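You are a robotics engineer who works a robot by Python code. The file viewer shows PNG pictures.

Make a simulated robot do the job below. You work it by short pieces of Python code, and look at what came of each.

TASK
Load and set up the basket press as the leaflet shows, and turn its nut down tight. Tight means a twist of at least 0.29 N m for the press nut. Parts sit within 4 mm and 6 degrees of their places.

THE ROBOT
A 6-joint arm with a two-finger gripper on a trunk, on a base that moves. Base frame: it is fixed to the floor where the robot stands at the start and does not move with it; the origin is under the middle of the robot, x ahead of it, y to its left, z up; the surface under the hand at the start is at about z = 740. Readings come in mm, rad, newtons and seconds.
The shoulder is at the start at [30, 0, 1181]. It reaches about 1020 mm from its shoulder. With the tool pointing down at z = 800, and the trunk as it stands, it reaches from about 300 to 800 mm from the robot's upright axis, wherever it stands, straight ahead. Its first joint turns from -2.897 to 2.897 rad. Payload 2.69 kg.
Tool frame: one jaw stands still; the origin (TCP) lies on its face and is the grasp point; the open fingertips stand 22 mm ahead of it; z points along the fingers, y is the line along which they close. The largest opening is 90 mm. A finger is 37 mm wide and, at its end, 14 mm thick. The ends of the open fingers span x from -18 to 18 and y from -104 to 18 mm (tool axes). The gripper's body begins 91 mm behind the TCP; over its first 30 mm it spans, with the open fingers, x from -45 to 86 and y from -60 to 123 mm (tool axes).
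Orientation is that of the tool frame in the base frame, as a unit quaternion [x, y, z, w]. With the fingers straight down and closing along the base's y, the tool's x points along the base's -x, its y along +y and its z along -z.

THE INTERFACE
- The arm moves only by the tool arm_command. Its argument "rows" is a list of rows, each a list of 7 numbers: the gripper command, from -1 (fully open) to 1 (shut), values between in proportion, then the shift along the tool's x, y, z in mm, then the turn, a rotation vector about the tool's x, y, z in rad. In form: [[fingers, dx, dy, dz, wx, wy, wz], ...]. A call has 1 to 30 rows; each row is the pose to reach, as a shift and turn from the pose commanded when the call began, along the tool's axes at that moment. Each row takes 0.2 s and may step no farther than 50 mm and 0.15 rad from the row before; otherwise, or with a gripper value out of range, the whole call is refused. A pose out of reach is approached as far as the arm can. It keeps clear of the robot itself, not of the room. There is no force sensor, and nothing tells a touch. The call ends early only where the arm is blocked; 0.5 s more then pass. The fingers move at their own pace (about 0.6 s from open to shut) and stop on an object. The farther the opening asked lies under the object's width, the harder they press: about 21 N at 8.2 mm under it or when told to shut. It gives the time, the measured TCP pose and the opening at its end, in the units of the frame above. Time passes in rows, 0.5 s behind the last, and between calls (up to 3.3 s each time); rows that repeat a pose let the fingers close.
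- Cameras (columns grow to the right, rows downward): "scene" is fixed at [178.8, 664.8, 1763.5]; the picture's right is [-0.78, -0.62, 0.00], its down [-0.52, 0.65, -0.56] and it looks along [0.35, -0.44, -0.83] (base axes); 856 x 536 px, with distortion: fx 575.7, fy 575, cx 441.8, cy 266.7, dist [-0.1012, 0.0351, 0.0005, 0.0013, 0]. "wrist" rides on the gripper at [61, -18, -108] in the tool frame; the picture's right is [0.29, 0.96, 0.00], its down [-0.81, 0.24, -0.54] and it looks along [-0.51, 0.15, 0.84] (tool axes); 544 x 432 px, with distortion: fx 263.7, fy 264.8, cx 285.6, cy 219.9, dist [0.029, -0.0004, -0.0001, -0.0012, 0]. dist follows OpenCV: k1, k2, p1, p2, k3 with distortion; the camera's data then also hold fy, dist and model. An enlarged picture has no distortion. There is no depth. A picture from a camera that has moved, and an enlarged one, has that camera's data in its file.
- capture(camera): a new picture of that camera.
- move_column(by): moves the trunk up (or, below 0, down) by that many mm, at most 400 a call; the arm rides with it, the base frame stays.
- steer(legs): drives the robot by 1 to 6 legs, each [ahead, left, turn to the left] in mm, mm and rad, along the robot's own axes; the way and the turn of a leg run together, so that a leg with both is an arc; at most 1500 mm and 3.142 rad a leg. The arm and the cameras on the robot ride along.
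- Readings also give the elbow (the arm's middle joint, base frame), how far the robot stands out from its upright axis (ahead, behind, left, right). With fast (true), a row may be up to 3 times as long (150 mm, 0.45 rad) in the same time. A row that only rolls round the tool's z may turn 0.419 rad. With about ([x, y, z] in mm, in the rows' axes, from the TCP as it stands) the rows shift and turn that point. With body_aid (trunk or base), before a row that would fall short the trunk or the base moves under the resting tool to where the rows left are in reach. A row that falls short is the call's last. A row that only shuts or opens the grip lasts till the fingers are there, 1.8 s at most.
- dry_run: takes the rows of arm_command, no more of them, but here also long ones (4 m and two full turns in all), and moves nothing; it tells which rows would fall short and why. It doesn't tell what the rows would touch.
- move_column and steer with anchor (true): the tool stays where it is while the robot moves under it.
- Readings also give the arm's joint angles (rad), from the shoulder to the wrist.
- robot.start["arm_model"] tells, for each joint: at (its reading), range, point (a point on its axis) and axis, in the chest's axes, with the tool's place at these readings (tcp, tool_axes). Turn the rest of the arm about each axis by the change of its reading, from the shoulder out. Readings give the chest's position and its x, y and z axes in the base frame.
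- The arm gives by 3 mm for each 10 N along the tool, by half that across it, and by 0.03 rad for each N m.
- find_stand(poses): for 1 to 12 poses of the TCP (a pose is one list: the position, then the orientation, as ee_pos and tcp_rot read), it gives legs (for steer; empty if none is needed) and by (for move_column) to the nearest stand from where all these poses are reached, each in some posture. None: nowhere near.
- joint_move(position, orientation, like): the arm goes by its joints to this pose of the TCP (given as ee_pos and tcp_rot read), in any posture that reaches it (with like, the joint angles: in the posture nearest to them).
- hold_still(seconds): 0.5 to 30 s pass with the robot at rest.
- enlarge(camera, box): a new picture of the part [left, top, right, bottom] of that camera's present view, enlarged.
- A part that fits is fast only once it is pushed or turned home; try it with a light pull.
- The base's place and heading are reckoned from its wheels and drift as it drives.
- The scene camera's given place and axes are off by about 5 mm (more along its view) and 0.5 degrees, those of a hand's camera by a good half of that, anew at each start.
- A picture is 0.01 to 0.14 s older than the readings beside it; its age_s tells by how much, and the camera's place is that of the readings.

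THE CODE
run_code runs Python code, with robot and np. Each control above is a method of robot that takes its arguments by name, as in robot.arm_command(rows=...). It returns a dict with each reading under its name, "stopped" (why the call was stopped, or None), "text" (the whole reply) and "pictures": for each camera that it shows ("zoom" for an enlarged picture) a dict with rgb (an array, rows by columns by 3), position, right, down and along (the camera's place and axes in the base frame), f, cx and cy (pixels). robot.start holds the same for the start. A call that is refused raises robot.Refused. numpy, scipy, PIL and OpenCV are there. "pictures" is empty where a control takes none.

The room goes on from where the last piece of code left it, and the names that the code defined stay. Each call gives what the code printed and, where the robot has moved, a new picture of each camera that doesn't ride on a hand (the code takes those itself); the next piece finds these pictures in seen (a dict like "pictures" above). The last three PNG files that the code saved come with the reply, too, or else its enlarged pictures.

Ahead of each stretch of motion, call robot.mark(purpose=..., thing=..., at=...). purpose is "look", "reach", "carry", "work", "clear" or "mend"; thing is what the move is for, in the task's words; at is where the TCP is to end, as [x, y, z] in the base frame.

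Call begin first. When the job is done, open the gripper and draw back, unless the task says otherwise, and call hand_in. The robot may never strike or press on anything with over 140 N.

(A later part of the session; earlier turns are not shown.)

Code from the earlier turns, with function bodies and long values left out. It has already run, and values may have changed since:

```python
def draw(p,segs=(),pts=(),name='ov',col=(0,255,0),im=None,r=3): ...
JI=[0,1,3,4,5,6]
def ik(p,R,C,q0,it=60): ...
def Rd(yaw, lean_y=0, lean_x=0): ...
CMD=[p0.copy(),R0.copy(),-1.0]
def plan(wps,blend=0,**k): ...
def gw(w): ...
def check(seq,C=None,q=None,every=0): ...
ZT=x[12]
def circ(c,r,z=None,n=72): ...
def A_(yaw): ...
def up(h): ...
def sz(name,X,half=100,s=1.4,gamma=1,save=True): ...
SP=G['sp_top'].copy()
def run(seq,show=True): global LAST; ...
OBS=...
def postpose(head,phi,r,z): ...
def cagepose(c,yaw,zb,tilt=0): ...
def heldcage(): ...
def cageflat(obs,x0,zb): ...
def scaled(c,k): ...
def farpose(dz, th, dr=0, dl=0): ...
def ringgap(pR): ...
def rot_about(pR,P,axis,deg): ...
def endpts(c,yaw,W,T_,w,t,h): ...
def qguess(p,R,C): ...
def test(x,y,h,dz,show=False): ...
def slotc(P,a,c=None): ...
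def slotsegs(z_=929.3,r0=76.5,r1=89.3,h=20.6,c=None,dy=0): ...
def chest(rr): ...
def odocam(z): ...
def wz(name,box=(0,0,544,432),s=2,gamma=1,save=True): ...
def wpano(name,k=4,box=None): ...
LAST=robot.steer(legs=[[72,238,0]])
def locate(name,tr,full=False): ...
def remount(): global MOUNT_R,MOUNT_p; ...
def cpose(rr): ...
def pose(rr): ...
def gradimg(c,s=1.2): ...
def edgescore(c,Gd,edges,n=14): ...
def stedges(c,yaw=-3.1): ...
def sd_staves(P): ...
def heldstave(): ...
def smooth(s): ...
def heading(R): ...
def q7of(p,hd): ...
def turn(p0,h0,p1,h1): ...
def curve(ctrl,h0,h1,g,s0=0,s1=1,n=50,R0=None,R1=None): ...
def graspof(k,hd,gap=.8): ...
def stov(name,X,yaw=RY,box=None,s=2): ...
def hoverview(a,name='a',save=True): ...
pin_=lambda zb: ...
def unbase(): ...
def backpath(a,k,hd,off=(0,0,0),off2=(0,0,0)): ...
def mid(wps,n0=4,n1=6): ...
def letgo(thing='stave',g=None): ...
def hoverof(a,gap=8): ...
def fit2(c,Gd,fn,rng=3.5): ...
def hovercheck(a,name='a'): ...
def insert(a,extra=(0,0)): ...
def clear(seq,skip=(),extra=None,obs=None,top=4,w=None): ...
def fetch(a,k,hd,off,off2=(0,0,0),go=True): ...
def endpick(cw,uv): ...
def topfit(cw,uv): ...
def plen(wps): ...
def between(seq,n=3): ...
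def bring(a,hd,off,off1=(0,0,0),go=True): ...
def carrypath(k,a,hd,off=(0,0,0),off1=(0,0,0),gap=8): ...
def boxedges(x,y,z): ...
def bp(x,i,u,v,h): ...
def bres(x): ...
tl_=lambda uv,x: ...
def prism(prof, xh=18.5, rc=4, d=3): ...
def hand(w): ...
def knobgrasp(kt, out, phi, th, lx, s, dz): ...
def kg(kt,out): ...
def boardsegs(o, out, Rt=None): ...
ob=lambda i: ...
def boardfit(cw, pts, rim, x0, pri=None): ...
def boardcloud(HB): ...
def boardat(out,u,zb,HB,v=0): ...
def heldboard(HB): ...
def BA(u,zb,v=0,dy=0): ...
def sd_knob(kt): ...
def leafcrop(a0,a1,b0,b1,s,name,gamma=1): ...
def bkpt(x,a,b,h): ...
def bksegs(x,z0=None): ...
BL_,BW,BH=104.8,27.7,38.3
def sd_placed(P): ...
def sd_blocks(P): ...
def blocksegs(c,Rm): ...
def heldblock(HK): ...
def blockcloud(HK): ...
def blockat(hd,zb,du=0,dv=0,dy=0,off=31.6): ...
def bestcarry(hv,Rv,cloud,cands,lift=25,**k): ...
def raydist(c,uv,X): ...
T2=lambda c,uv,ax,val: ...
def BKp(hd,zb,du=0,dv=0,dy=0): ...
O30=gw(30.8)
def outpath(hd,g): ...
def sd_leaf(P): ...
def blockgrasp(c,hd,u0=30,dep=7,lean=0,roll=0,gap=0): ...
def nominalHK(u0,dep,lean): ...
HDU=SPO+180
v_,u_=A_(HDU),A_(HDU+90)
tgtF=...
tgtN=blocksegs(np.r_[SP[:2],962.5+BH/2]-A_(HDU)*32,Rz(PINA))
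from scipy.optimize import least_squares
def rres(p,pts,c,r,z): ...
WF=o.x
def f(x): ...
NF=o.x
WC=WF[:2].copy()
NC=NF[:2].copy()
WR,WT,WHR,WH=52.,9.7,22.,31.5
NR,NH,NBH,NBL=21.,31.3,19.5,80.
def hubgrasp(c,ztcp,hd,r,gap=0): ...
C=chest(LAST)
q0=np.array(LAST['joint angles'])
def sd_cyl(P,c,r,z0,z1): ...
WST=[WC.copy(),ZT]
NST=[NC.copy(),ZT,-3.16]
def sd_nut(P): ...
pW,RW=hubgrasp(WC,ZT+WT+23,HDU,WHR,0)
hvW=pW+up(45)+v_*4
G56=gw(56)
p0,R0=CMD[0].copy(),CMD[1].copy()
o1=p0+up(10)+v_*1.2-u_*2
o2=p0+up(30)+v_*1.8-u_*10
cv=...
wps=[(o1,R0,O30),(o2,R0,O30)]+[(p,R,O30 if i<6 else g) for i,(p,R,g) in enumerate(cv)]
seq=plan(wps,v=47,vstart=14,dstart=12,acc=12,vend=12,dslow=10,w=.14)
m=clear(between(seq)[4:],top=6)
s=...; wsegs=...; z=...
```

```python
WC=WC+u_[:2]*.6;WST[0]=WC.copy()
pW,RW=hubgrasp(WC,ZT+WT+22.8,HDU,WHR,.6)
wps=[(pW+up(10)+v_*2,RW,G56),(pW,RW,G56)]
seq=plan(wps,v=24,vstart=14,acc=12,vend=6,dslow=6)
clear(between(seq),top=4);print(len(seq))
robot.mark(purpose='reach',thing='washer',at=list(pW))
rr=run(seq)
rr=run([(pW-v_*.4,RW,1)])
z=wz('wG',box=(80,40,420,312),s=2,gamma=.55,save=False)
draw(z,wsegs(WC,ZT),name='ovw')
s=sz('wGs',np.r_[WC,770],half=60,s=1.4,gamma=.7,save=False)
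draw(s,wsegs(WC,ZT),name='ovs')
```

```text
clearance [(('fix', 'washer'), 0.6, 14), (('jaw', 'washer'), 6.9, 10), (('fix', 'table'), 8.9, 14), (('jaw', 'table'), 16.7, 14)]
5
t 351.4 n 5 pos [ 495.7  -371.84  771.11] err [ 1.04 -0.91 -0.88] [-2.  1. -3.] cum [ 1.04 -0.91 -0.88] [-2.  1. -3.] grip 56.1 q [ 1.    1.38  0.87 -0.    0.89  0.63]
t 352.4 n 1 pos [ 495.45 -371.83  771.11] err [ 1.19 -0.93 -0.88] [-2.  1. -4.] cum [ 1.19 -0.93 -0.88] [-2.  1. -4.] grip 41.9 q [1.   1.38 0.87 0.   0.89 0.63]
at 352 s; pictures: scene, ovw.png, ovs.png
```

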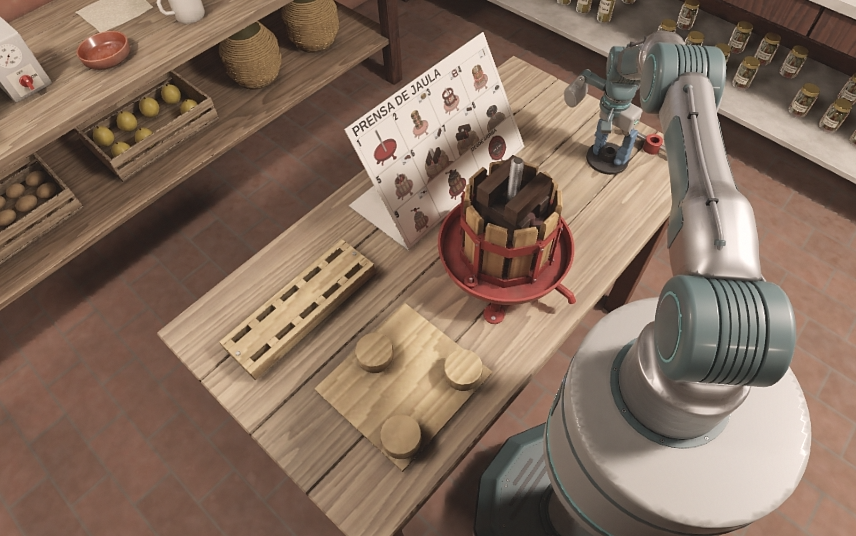

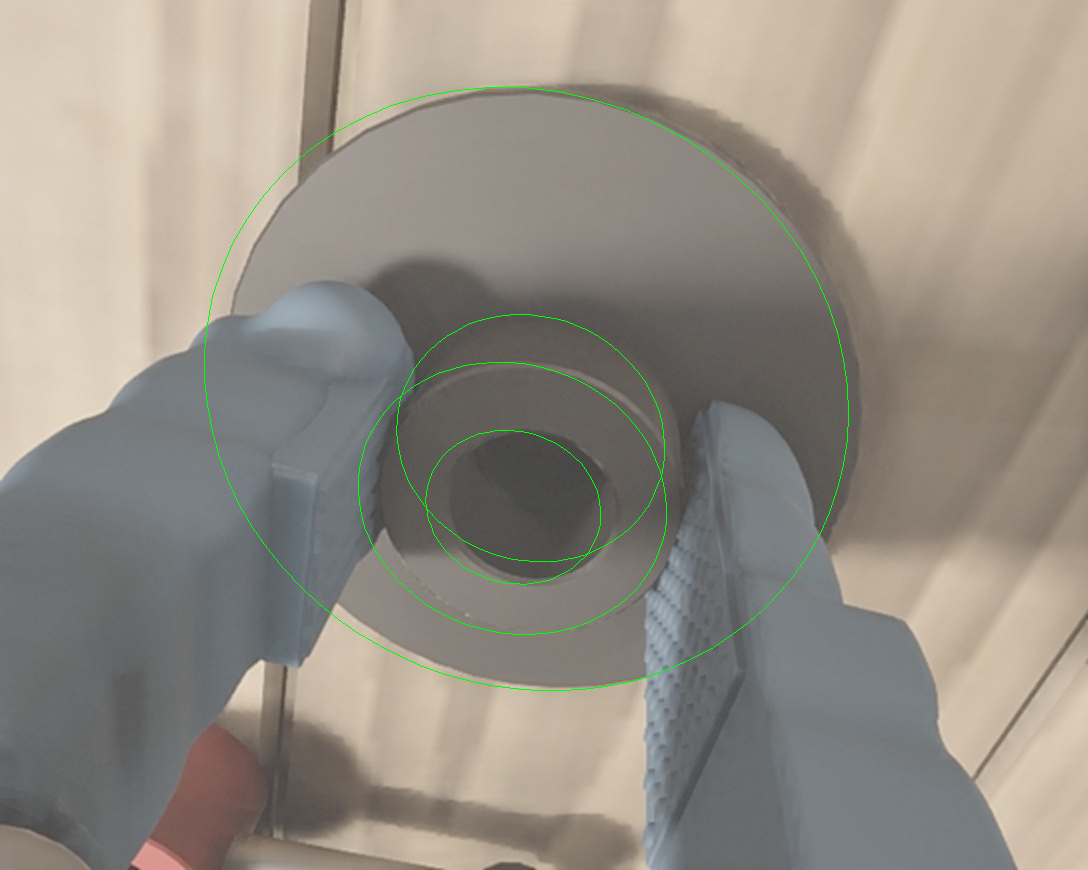

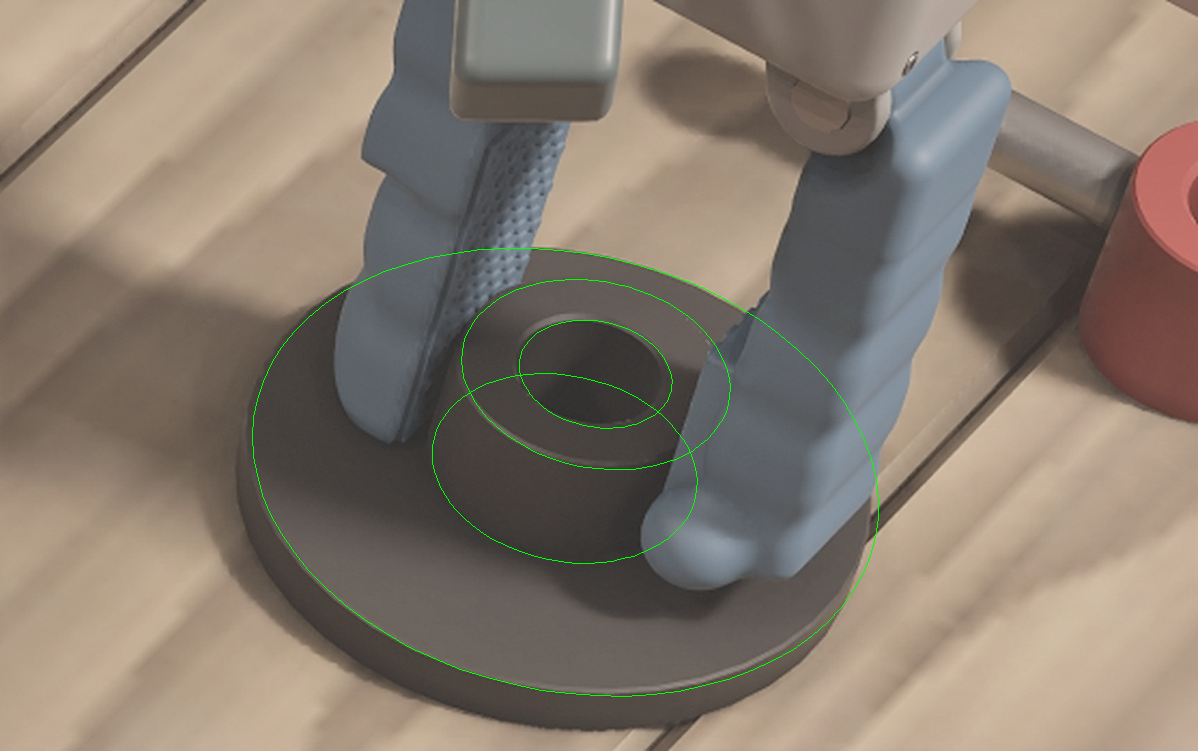

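```python
def toolcam(z):
    p,R=z['tcp'];q=dict(z);q.update(position=R.T@(np.array(z['position'])-p),right=R.T@np.array(z['right']),down=R.T@np.array(z['down']),along=R.T@np.array(z['along']));return q
zt=toolcam(z);print(zt['position'])
disc=[(236,305),(262,232),(305,177),(370,131),(450,101),(520,94),(600,102),(700,145),(780,210),(835,290),(857,380),(850,470),(350,612),(420,655),(500,680),(580,687),(640,678)]
hole=[(441,500),(460,455),(520,430),(580,450),(612,490),(616,530),(590,570),(540,583),(480,565)]
hub=[(420,388),(500,362),(580,372),(650,418),(680,490),(383,530),(410,580),(470,617),(610,615),(650,590)]
def f(x):
    c=x[:2];return rres(zt,disc,c,WR-.4,x[2]+WH-WT)+rres(zt,hole,c,x[3],x[2])+rres(zt,hub,c,WHR-.3,x[2])
o=least_squares(f,[0,-22,1,12.5]);print(o.x.round(2),np.std(o.fun),np.round(o.fun,1))
HW=o.x[:3].copy()
def wtool(H): return [circ(H,WR,H[2]+WH-WT),circ(H,WHR,H[2]),circ(H,12.5,H[2]),circ(H,12,H[2]+WH)]
draw(zt,wtool(HW),name='ovw')
```

```text
[  62.46  -21.35 -108.71]
[  1.2  -21.2    1.04  12.6 ] 0.38058685298686495 [-0.5 -0.  -0.  -0.2 -0.1 -0.2 -0.  -0.2 -0.   0.4  0.  -0.3 -0.5 -0.4 -0.4 -0.  -0.1  0.2 -0.  -0.2 -0.5 -0.3  0.2  0.6  0.1 -0.   1.   0.3  0.4  0.7  0.1
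  0.4  1.   0.2 -0.   0.5]
at 352 s; pictures: ovw.png
```

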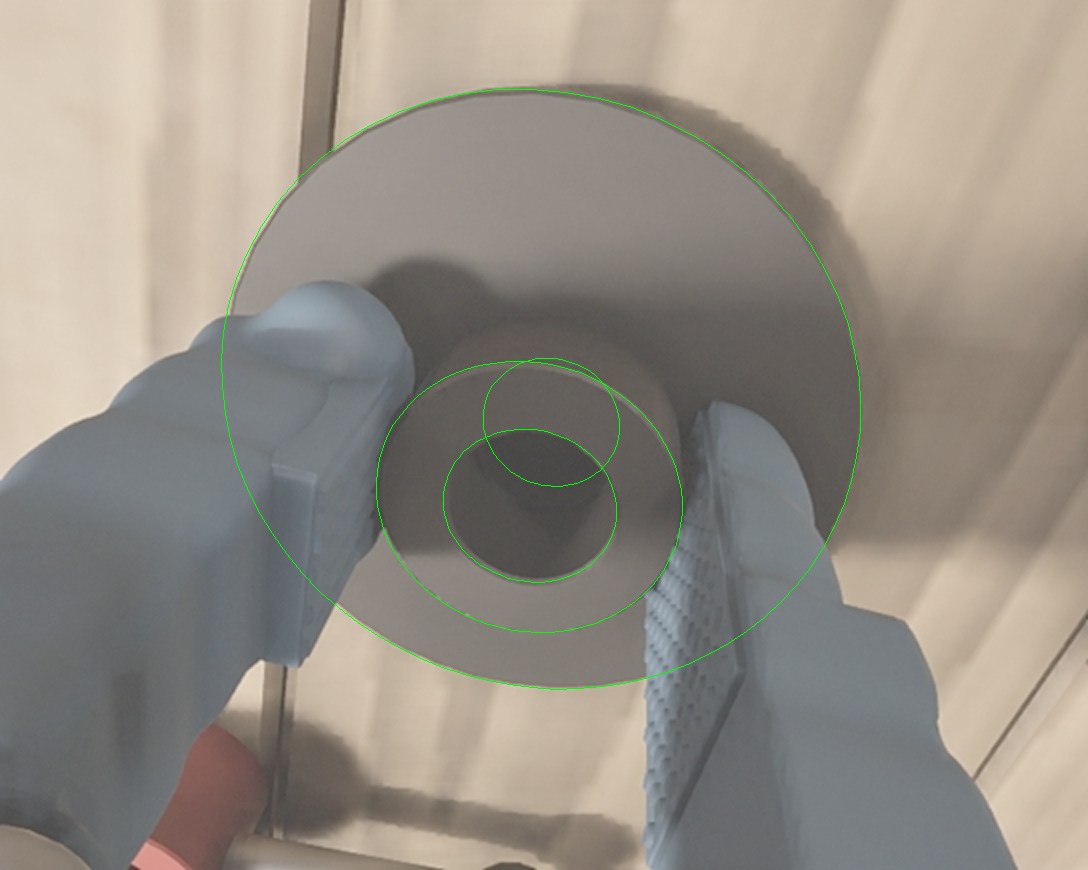

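```python
SPW=np.r_[SP[:2],0]+v_*.65+u_*.2
def washat(zb,R=RW,d=(0,0,0)): return SPW+up(zb+WH)+np.array(d)-R@HW
def ringpts(c,r,z,n=36): return circ(c,r,z,n)[:-1]
wcloud=np.vstack([ringpts(HW,r,HW[2]+WH) for r in (12,20,30,40,52)]+[ringpts(HW,52,HW[2]+WH-WT)])
OBSW=OBS.pop('washer')
hv=washat(1058.6+7);p0=CMD[0].copy();p1=p0+up(35)
wps=[(p1,RW,1)]+curve([p1,p1+np.array((0,0,190)),np.array((505,-200,1170)),hv+np.array((0,-25,55)),hv],HDU,HDU,1)
seq=plan(wps,v=42,vstart=8,dstart=10,acc=9,vend=7,dslow=10);print(len(seq),plen(wps).round())
m=clear(between(seq)[9:],extra=wcloud,top=5);check(seq)
for s_ in seq: print(s_[0].round())
if m>6:
    robot.mark(purpose='carry',thing='washer',at=list(washat(1001)))
    rr=run(seq[:4])
    if rr['grip_width']>40.5 and not rr['stopped']:
        rr=run(seq[4:])
    z=wz('wV',box=(80,40,420,312),s=2,gamma=.55,save=False);zt=toolcam(z)
    im=draw(zt,wtool(HW),name=None)
    im=draw(z,[circ(np.r_[SP[:2],1058.6],8),circ(np.r_[SP[:2],1055.6],11)],name='ovw',col=(255,255,0),im=im)
    s=sz('wVs',np.r_[SP[:2],1060],half=85,s=1.4,gamma=.7,save=False)
    p,R=pose(LAST);im=draw(s,[c@R.T+p for c in wtool(HW)],name=None)
    im=draw(s,[circ(np.r_[SP[:2],1058.6],8),circ(np.r_[SP[:2],1055.6],11)],name='ovs',col=(255,255,0),im=im)
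```

```text
22 643.0
clearance [(('held', 'spindle'), 7.1, 56), (('fix', 'spindle'), 21.2, 56), (('jaw', 'spindle'), 27.5, 56), (('held', 'table'), 36.3, 0), (('fix', 'table'), 46.8, 0)]
n 22 ik err 0.0001 max dq [0.07 0.09 0.08 0.   0.03 0.07] qmin [ 0.42  0.28  0.88 -0.    0.83  0.63] qmax [ 1.    1.37  2.02 -0.    0.99  1.21] end [ 0.42  0.29  2.02 -0.    0.83  1.21]
[ 494. -371.  778.]
[ 494. -371.  786.]
[ 494. -371.  802.]
[ 494. -370.  826.]
[ 495. -366.  858.]
[ 495. -357.  896.]
[ 496. -342.  933.]
[ 497. -323.  968.]
[ 499. -300. 1001.]
[ 500. -273. 1031.]
[ 502. -243. 1057.]
[ 504. -210. 1080.]
[ 507. -174. 1099.]
[ 509. -137. 1114.]
[ 511.  -98. 1125.]
[ 514.  -59. 1130.]
[ 516.  -21. 1130.]
[ 517.    9. 1124.]
[ 518.   29. 1116.]
[ 519.   40. 1108.]
[ 519.   44. 1103.]
[ 519.   47. 1098.]
t 353.7 n 4 pos [ 493.84 -370.65  824.99] err [-0.47 -0.44 -0.81] [ 0. -1. -2.] cum [-0.47 -0.44 -0.81] [ 0. -1. -2.] grip 41.9 q [1.   1.27 0.96 0.   0.9  0.63]
t 357.7 n 18 pos [ 517.68   47.08 1098.44] err [-1.41 -0.18  0.3 ] [ 1. -1. -3.] cum [-1.41 -0.18  0.3 ] [ 1. -1. -3.] grip 41.9 q [0.43 0.28 2.03 0.   0.83 1.2 ]
at 358 s; pictures: scene, ovw.png, ovs.png
```

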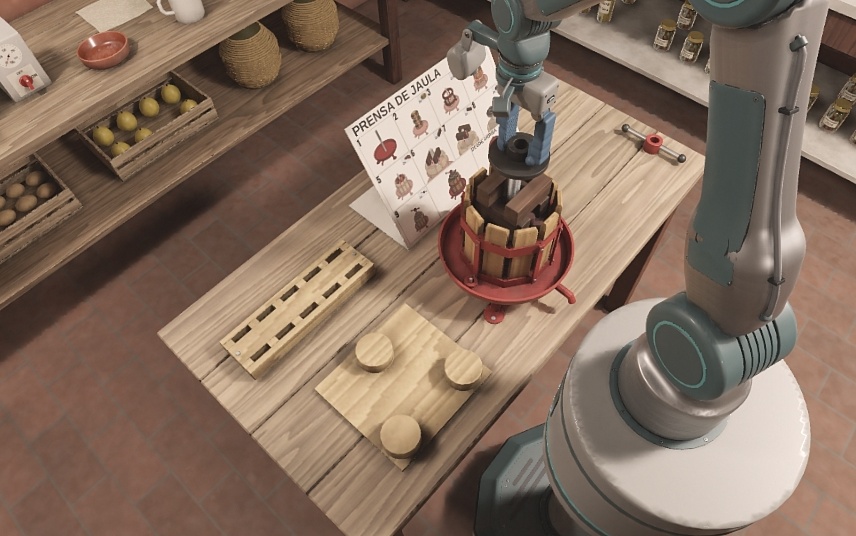

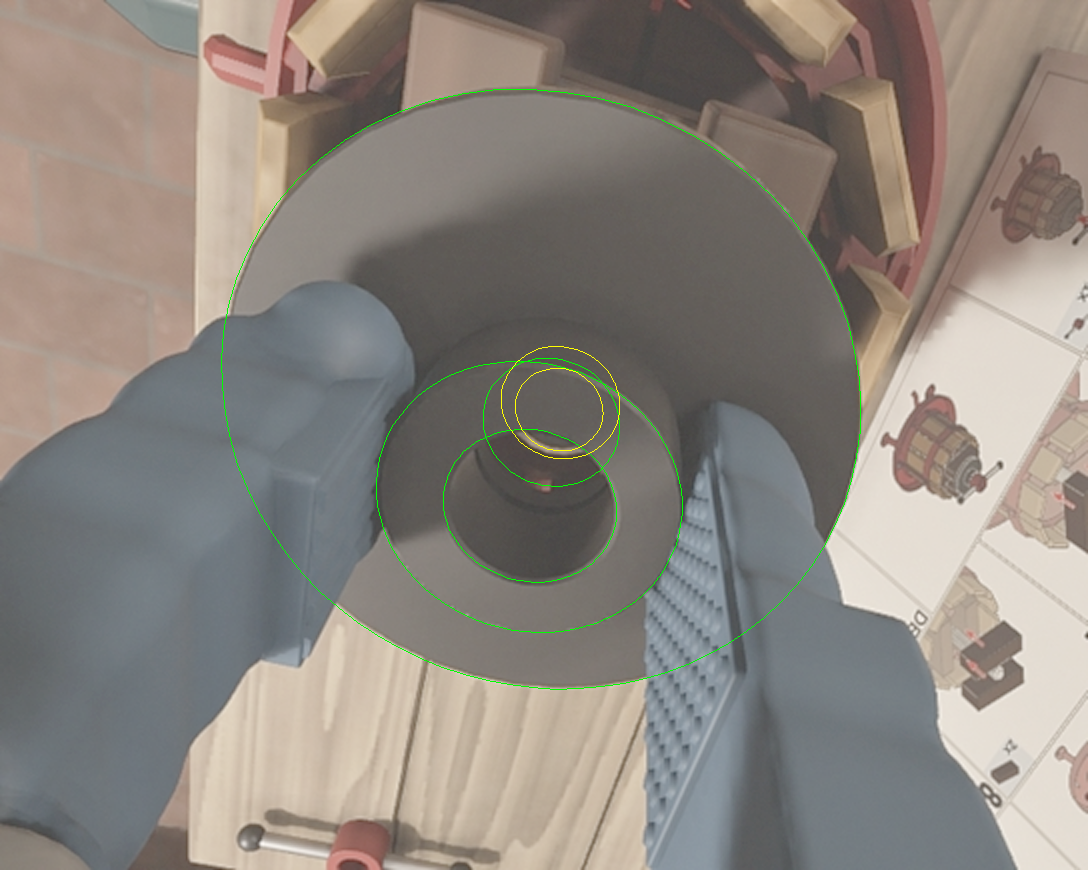

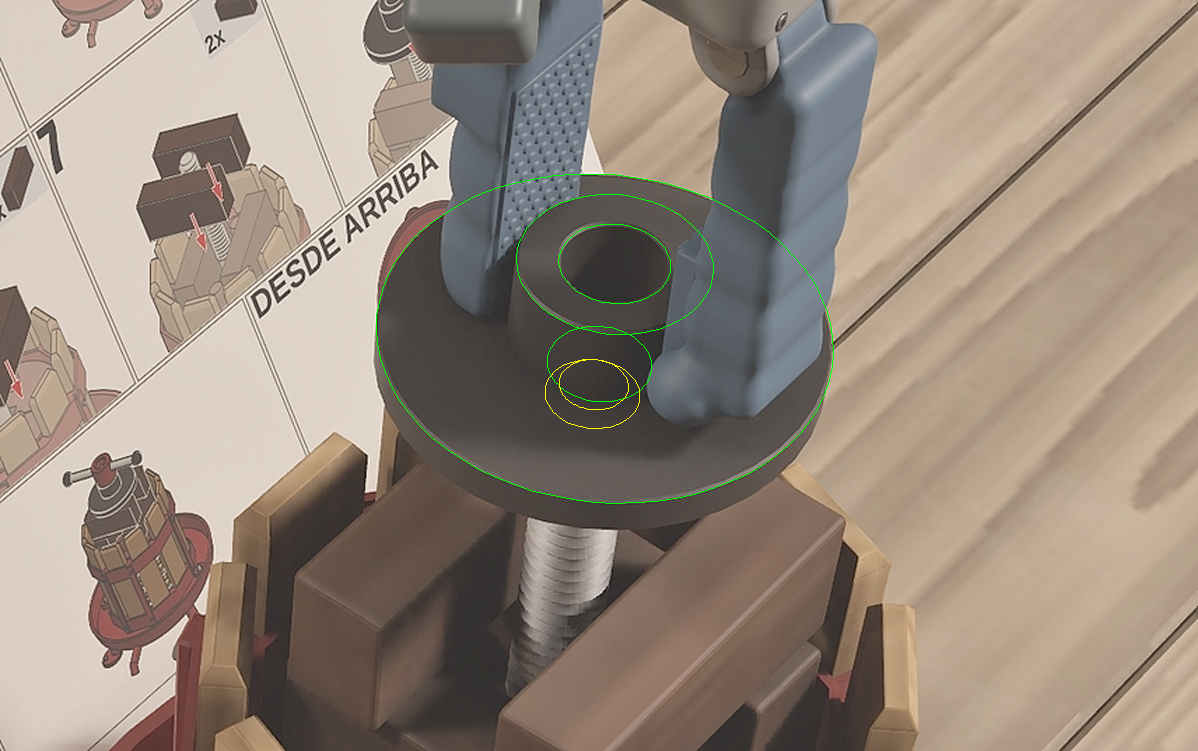

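```python
ZU=962.5+BH
pE=washat(ZU+.3,d=v_*.2)
seq=[(washat(zb,d=v_*.2),RW,1) for zb in (1060,1053,1043,1029,1016,1007,1003,ZU+.3)]
robot.mark(purpose='carry',thing='washer',at=list(pE))
rr=run(seq)
z=wz('wD',box=(80,40,420,312),s=2,gamma=.55,save=False);zt=toolcam(z)
im=draw(zt,wtool(HW),name=None)
im=draw(z,[circ(np.r_[SP[:2],1058.6],8),circ(np.r_[SP[:2],1055.6],11)],name='ovw',col=(255,255,0),im=im)
s=sz('wDs',np.r_[SP[:2],1020],half=75,s=1.4,gamma=.7,save=False)
im=draw(s,wsegs(SP,ZU)+[circ(SP,WR,ZU)],name='ovs')
```

```text
t 359.5 n 8 pos [ 519.94   47.08 1035.43] err [ 0.65 -0.17  1.78] [-2. -1. -3.] cum [ 0.65 -0.17  1.78] [-2. -1. -3.] grip 41.9 q [0.43 0.39 2.08 0.   0.68 1.2 ]
at 360 s; pictures: scene, ovw.png, ovs.png
```

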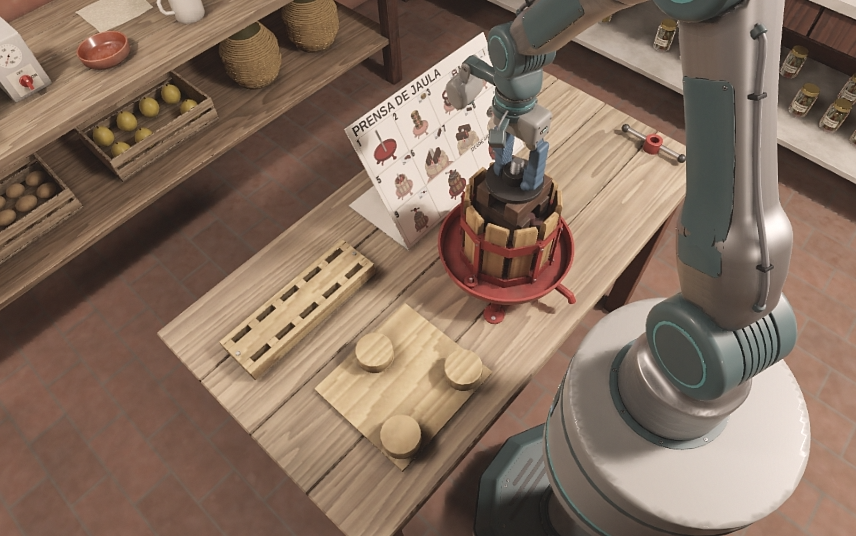

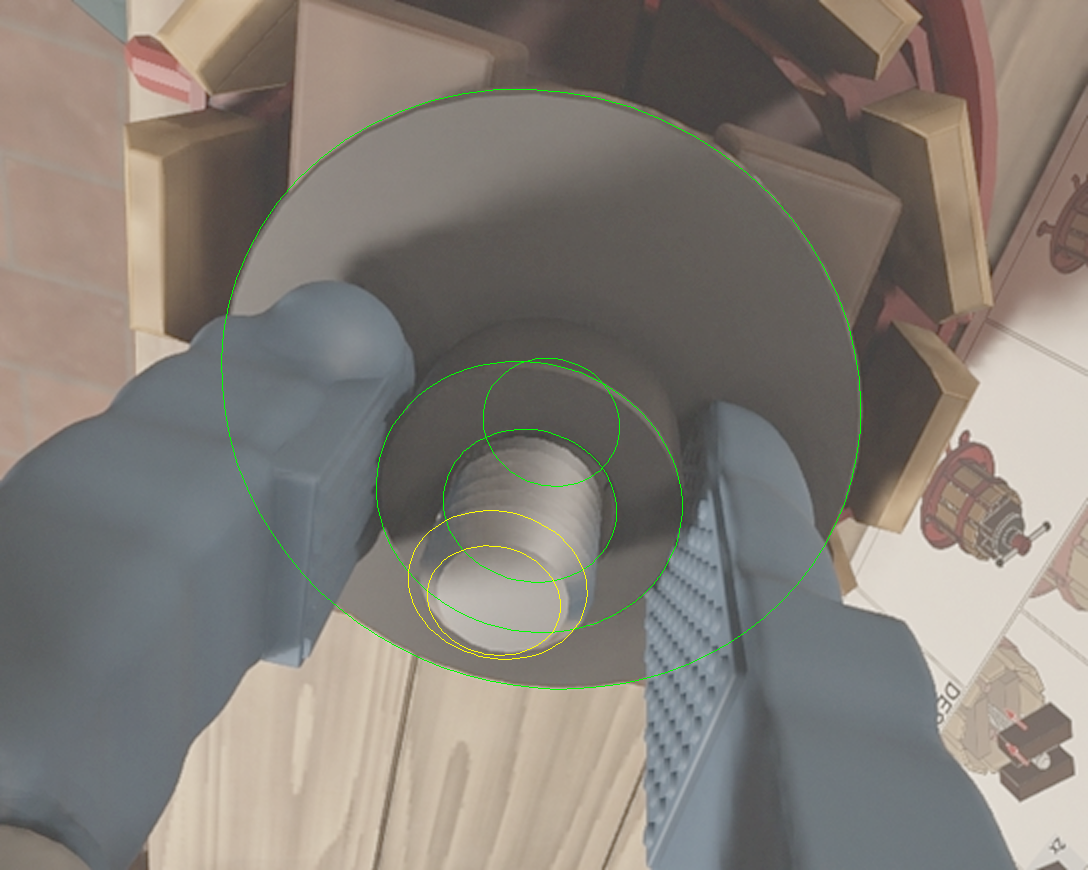

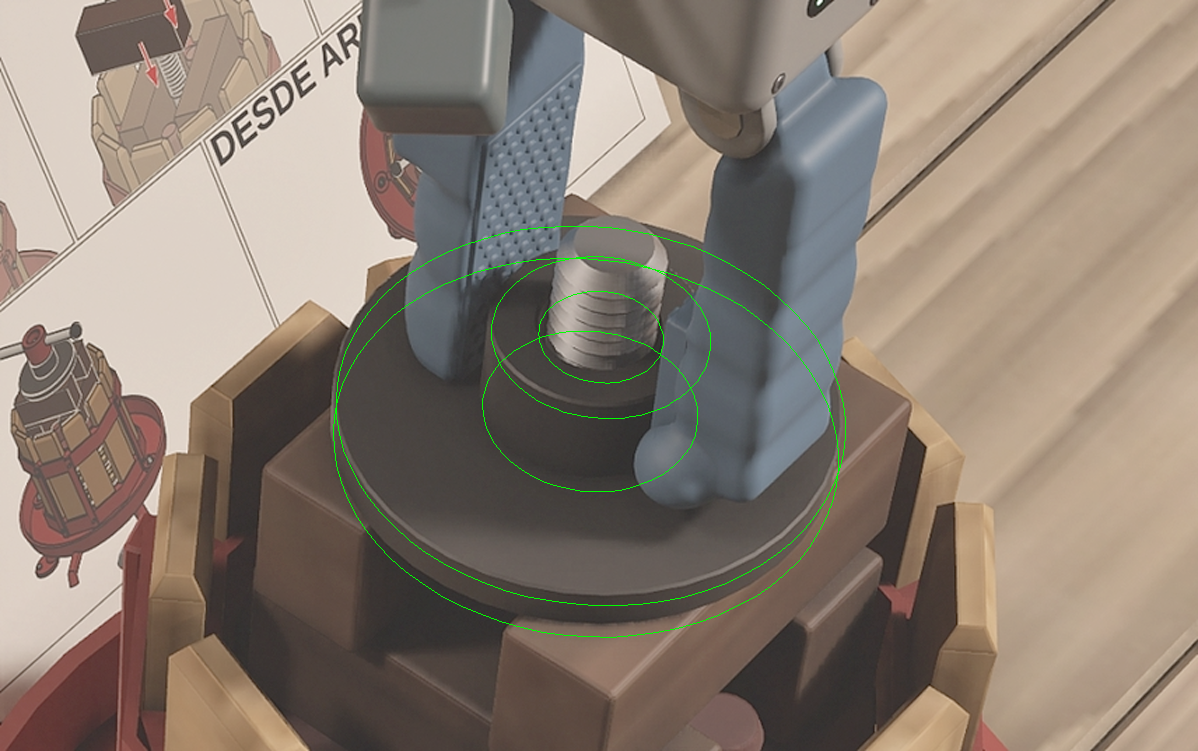

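```python
WST[:]=[SP[:2].copy(),1002.8];OBS['washer']=OBSW
HDN=NST[2]+90
pNu,RNu=hubgrasp(NC,ZT+26,HDN,NR,0)
hvN=pNu+up(48)+A_(HDN)*4;G54=gw(54)
p0,R0=CMD[0].copy(),CMD[1].copy()
o1=p0+up(9)+v_*2.5-u_*1;o2=p0+up(24)+v_*4-u_*14
cv=curve([o2,o2+np.array((0,-70,35)),np.array((415,-400,1040)),hvN+np.array((0,0,110)),hvN],HDU,HDN,G54,.08,.85,R0=R0,R1=RNu)
wps=[(o1,R0,G54),(o2,R0,G54)]+cv
seq=plan(wps,v=47,vstart=12,dstart=10,acc=12,vend=12,dslow=10,w=.145);print(len(seq),plen(wps).round())
m=clear(between(seq)[3:],top=6);check(seq)
for s_ in seq: print(s_[0].round(),round(heading(s_[1])),round(s_[2],2))
def nsegs(c,zb,a): 
    c3=np.r_[c[:2],zb+NBH];e=A_(a);n=A_(a+90)
    return [circ(c,NR,zb),circ(c,NR,zb+NH),circ(c,12.6,zb+NH),np.array([c3-e*NBL,c3+e*NBL]),circ(c3+e*NBL,10.7),circ(c3-e*NBL,10.7)]
if m>1.5:
    rr=letgo('washer',G54)
    robot.mark(purpose='reach',thing='press nut',at=list(pNu))
    rr=run(seq)
    z=wz('nH',s=2,gamma=.7,save=False)
    draw(z,nsegs(NC,ZT,NST[2]),name='ovw')
    s=sz('wDs2',np.r_[SP[:2],1020],half=75,s=1.4,gamma=.7,save=False)
    im=draw(s,wsegs(SP,1002.8)+[circ(SP,WR,1002.8)],name='ovs')
```

```text
20 648.0
clearance [(('fix', 'washer'), 2.6, 0), (('jaw', 'washer'), 5.4, 0), (('fix', 'spindle'), 13.6, 0), (('jaw', 'spindle'), 13.7, 2), (('fix', 'nut'), 21.1, 56), (('fix', 'blocks'), 22.2, 0)]
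n 20 ik err 0.0001 max dq [0.08 0.12 0.14 0.   0.04 0.21] qmin [ 0.43  0.38  0.68 -0.    0.69 -1.1 ] qmax [ 1.16  1.41  2.06 -0.    1.05  1.2 ] end [ 1.16  1.41  0.68 -0.    1.04 -1.1 ]
[ 521.   46. 1041.] -3 -0.2
[ 522.   37. 1053.] -3 -0.2
[ 521.   15. 1063.] -3 -0.2
[ 515.  -21. 1067.] -3 -0.2
[ 505.  -65. 1066.] 3 -0.2
[ 495. -108. 1062.] 11 -0.2
[ 485. -147. 1056.] 19 -0.2
[ 476. -183. 1049.] 27 -0.2
[ 467. -216. 1040.] 35 -0.2
[ 459. -247. 1030.] 43 -0.2
[ 451. -279. 1019.] 51 -0.2
[ 442. -311. 1005.] 59 -0.2
[ 433. -343.  987.] 67 -0.2
[ 424. -377.  964.] 75 -0.2
[ 415. -409.  933.] 83 -0.2
[ 409. -433.  896.] 87 -0.2
[ 406. -445.  862.] 87 -0.2
[ 405. -449.  836.] 87 -0.2
[ 405. -450.  821.] 87 -0.2
[ 405. -450.  813.] 87 -0.2
t 360.3 n 1 pos [ 519.55   48.01 1035.17] err [0.26 0.76 1.53] [ 0. -0. -4.] cum [0.26 0.76 1.53] [ 0. -0. -4.] grip 53.9 q [0.43 0.39 2.07 0.   0.68 1.2 ]
t 364.9 n 20 pos [ 405.4  -449.19  812.93] err [ 0.4   0.55 -0.56] [ 4. -3.  0.] cum [ 0.4   0.55 -0.56] [ 4. -3.  0.] grip 53.9 q [ 1.16  1.4   0.71  0.    1.03 -1.1 ]
at 365 s; pictures: scene, ovw.png, ovs.png
```

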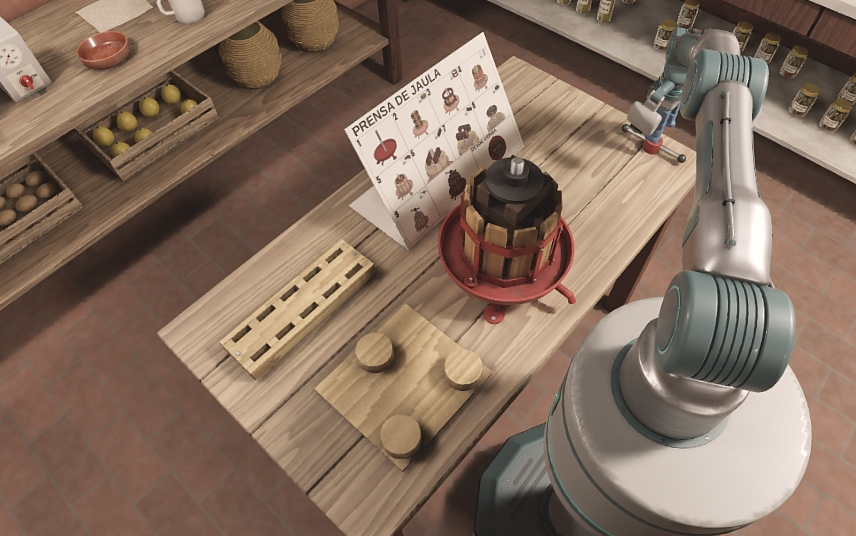

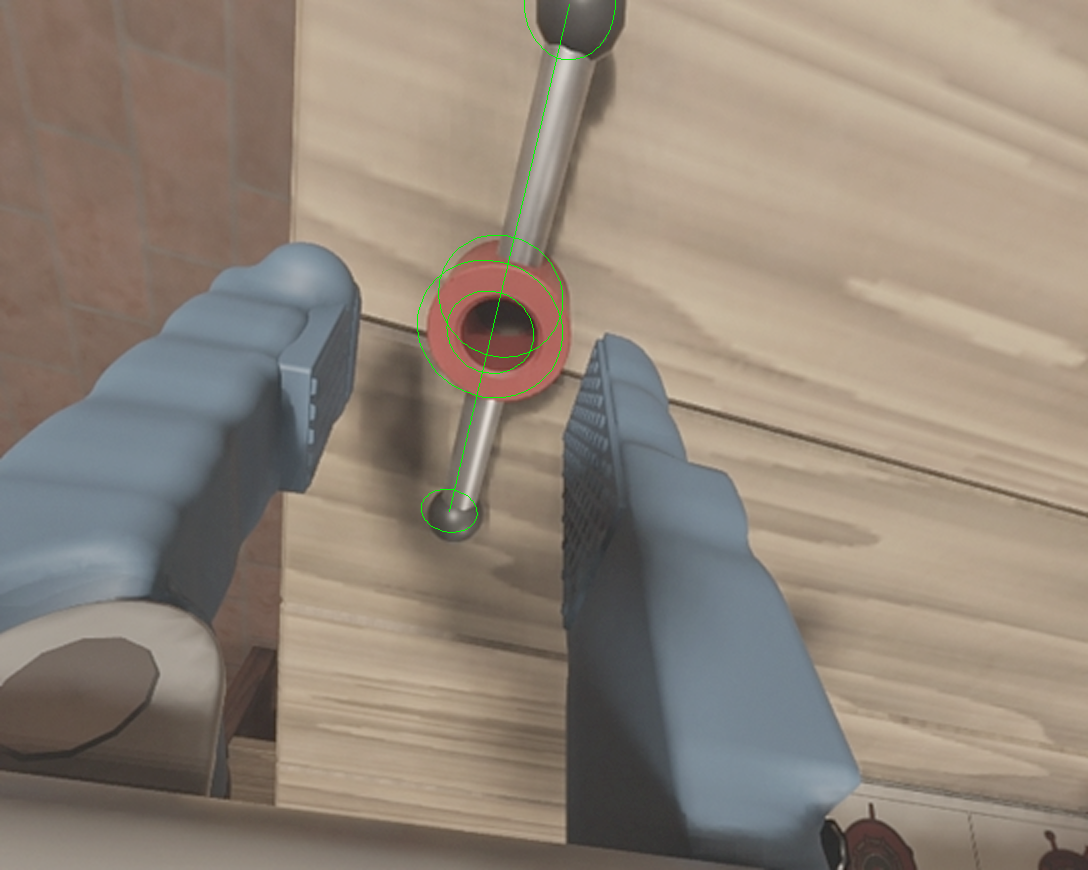

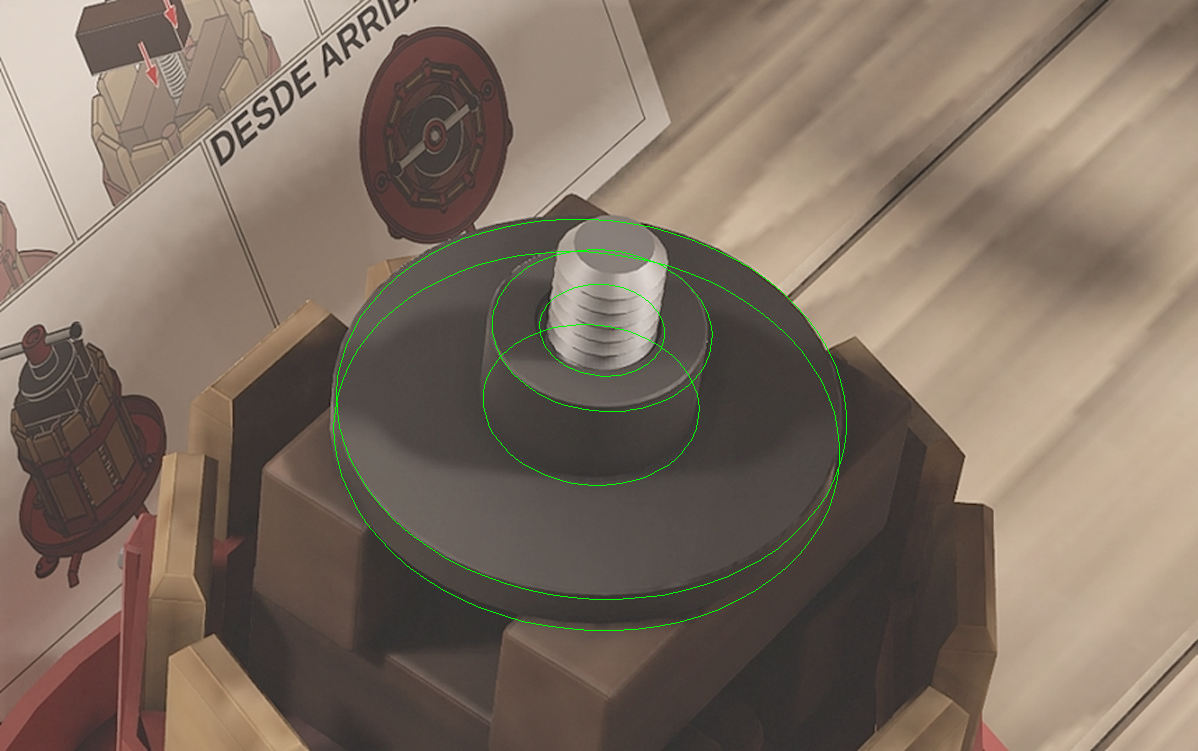

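```python
z=wz('nH2',box=(170,90,330,218),s=2,gamma=.8,save=False)
draw(z,nsegs(NC+A_(HDN)[:2]*2.4,ZT,NST[2]),name='ovw')
s=sz('wDs3',np.r_[SP[:2],1045],half=28,s=1.6,gamma=.8,save=True)
```

```text
at 365 s; pictures: ovw.png, wDs3.png
```

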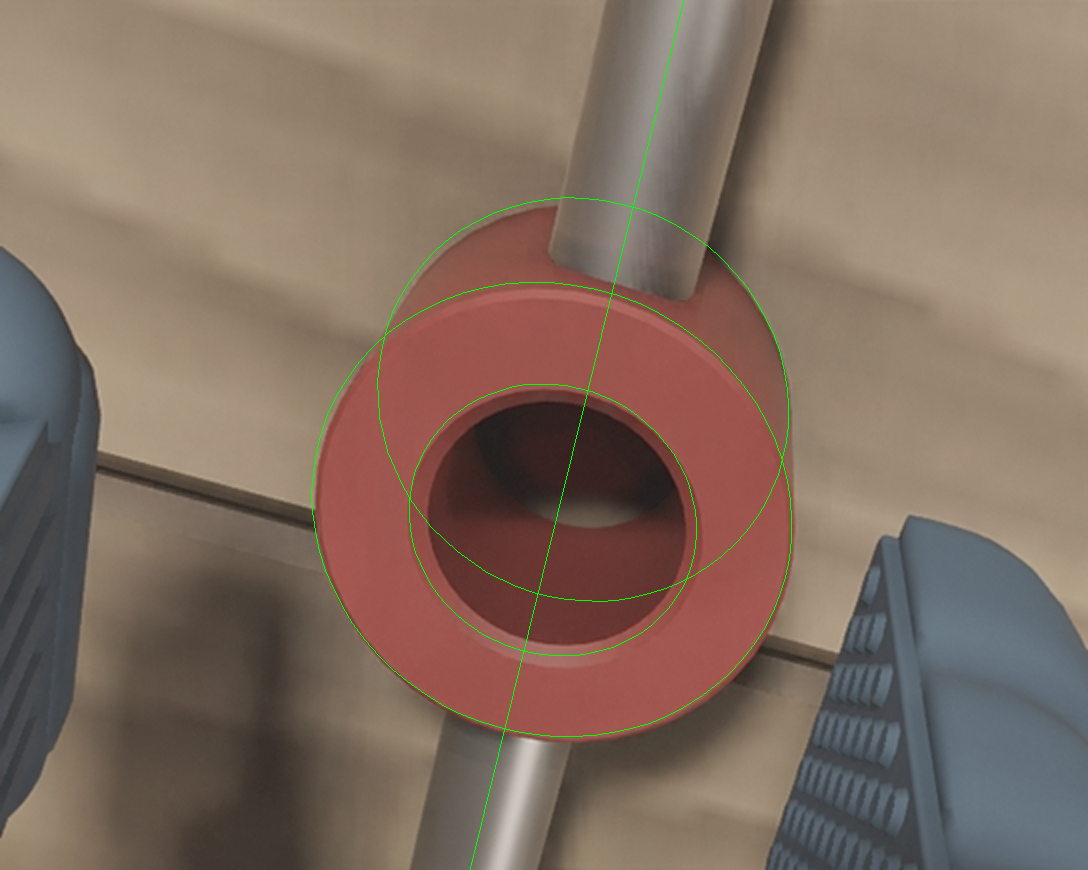

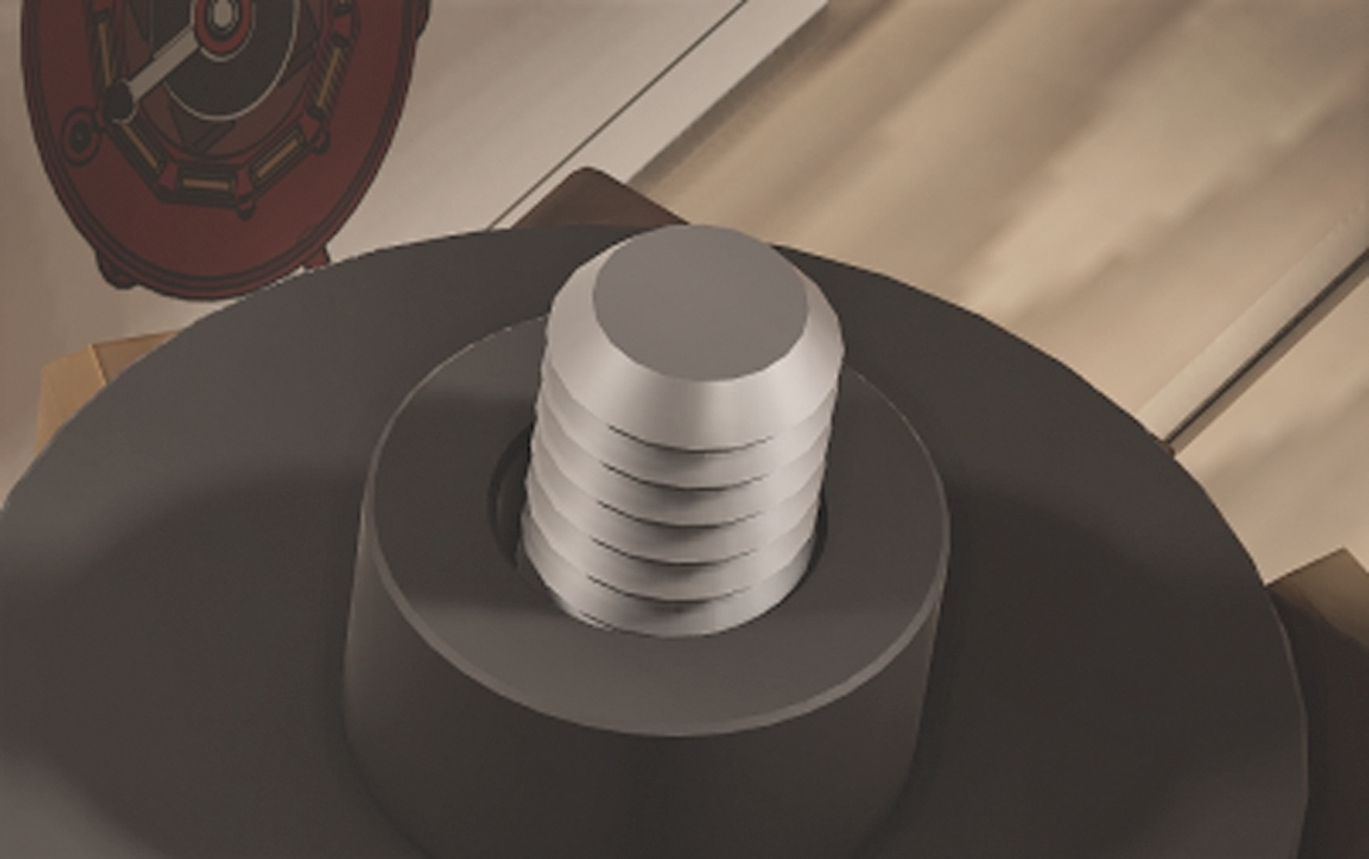

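```python
NC=NC+A_(HDN)[:2]*2.4+np.array([.3,0]);NST[0]=NC.copy();NST[2]=-3.5;HDN=NST[2]+90
pNu,RNu=hubgrasp(NC,ZT+26.3,HDN,NR,.5)
wps=[(pNu+up(26)+A_(HDN)*3.5,RNu,G54),(pNu+up(8)+A_(HDN)*2,RNu,G54),(pNu,RNu,G54)]
seq=plan(wps,v=24,vstart=14,acc=12,vend=6,dslow=6)
clear(between(seq),top=4);print(len(seq))
robot.mark(purpose='reach',thing='press nut',at=list(pNu))
rr=run(seq)
rr=run([(pNu-A_(HDN)*.4,RNu,1)])
z=wz('nG',box=(130,90,400,306),s=2,gamma=.7,save=True);zt=toolcam(z)
s=sz('nGs',np.r_[NC,770],half=60,s=1.4,gamma=.7,save=False)
draw(s,nsegs(NC,ZT,NST[2]),name='ovs')
```

```text
clearance [(('fix', 'nut'), 0.5, 14), (('fix', 'table'), 2.7, 14), (('jaw', 'nut'), 6.0, 8), (('jaw', 'table'), 10.1, 14)]
5
t 366.6 n 5 pos [ 406.21 -451.44  764.93] err [ 0.84 -0.6  -0.87] [ 4. -3.  6.] cum [ 0.84 -0.6  -0.87] [ 4. -3.  6.] grip 53.9 q [ 1.16  1.52  0.59  0.    1.03 -1.1 ]
t 367.9 n 1 pos [ 407.16 -451.34  764.74] err [ 1.81 -0.1  -1.05] [ 3. -0. -4.] cum [ 1.81 -0.1  -1.05] [ 3. -0. -4.] grip 41.6 q [ 1.16  1.52  0.59  0.    1.03 -1.09]
at 368 s; pictures: scene, nG.png, ovs.png
```

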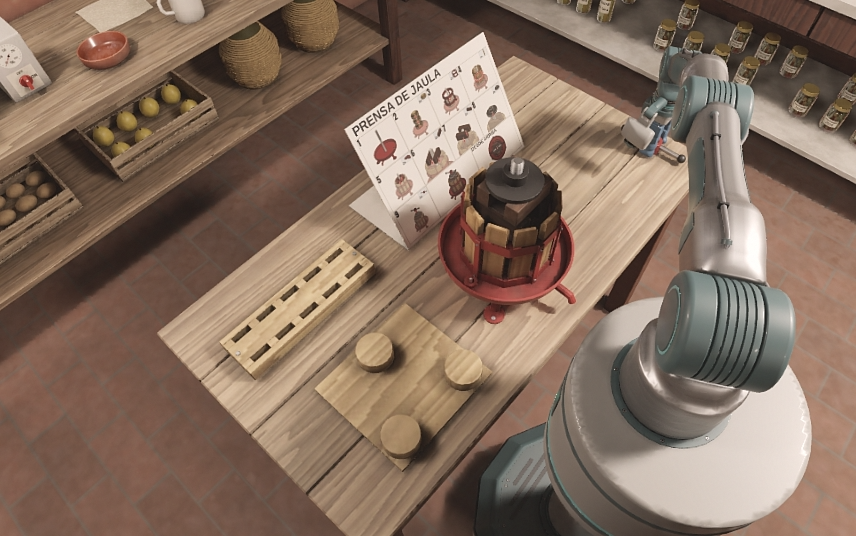

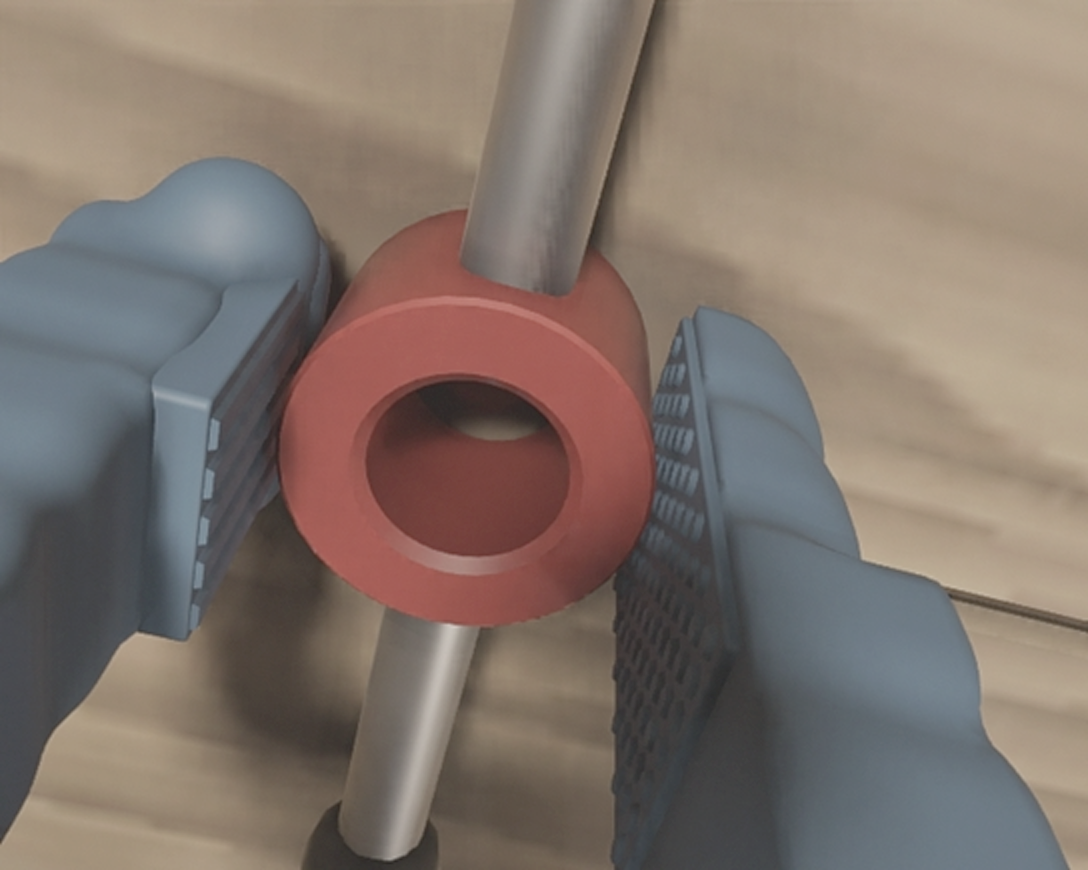

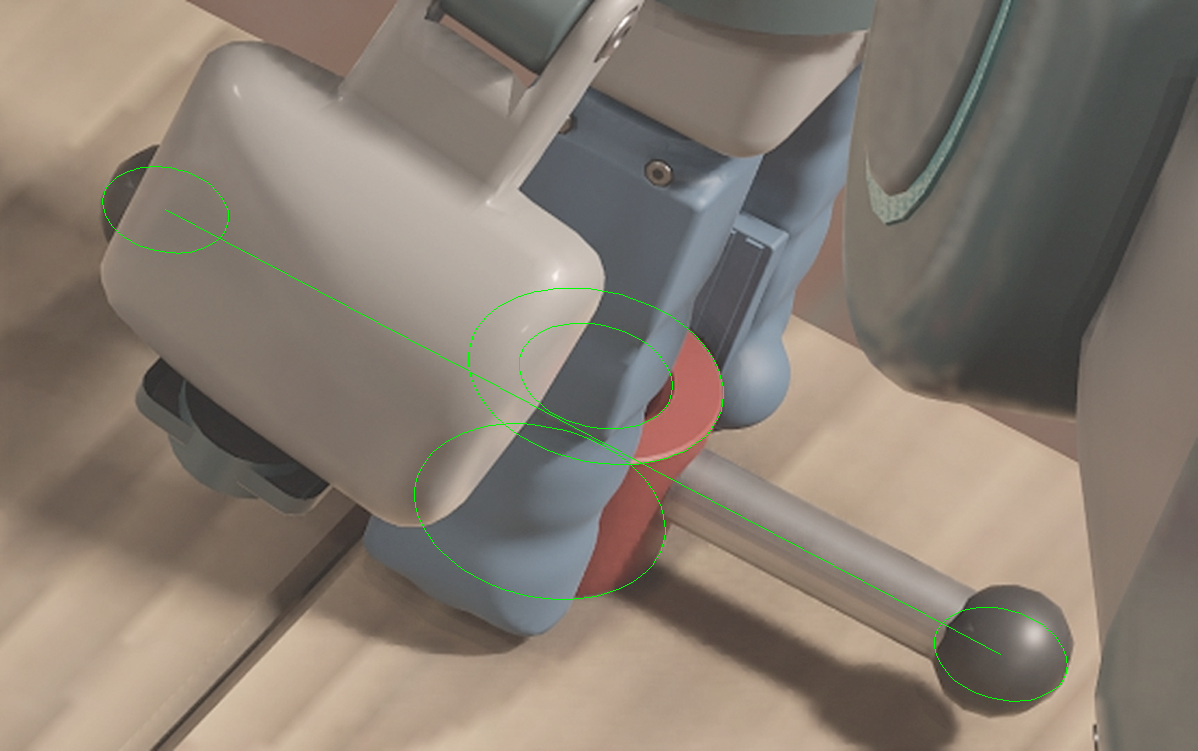

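```python
outer=[(281,450),(292,385),(330,334),(390,303),(450,296),(520,305),(590,345),(640,410),(654,470),(640,535),(600,588),(540,616),(470,625),(400,611),(330,566),(292,510)]
ch=[(352,460),(368,412),(420,379),(470,373),(520,386),(565,422),(583,475),(566,532),(520,567),(470,575),(410,559),(368,517)]
def f(x):
    c=x[:2];return rres(zt,outer,c,NR,x[2]+.3)+rres(zt,ch,c,x[3],x[2])
o=least_squares(f,[0,-21,-5,12.6]);print(o.x.round(2),np.std(o.fun))
HN=o.x[:3].copy()
def f(x): return rres(zt,outer,x[:2],x[2],-5.7+.3)+rres(zt,ch,x[:2],x[3],-5.7)
o=least_squares(f,[0,-21,21,12.6]);print(o.x.round(2),np.std(o.fun))
def ntool(H): 
    c=H+np.array([0,0,NH-NBH])
    return [circ(H,NR,H[2]),circ(H,12.8,H[2]),circ(H,NR,H[2]+NH),np.array([c-[NBL,0,0],c+[NBL,0,0]])]
draw(zt,ntool(HN),name='ovw')
```

```text
[  0.15 -20.5   -5.11  12.97] 0.1942607762540809
[  0.5  -20.5   20.88  12.89] 0.1929918813504873
at 368 s; pictures: ovw.png
```

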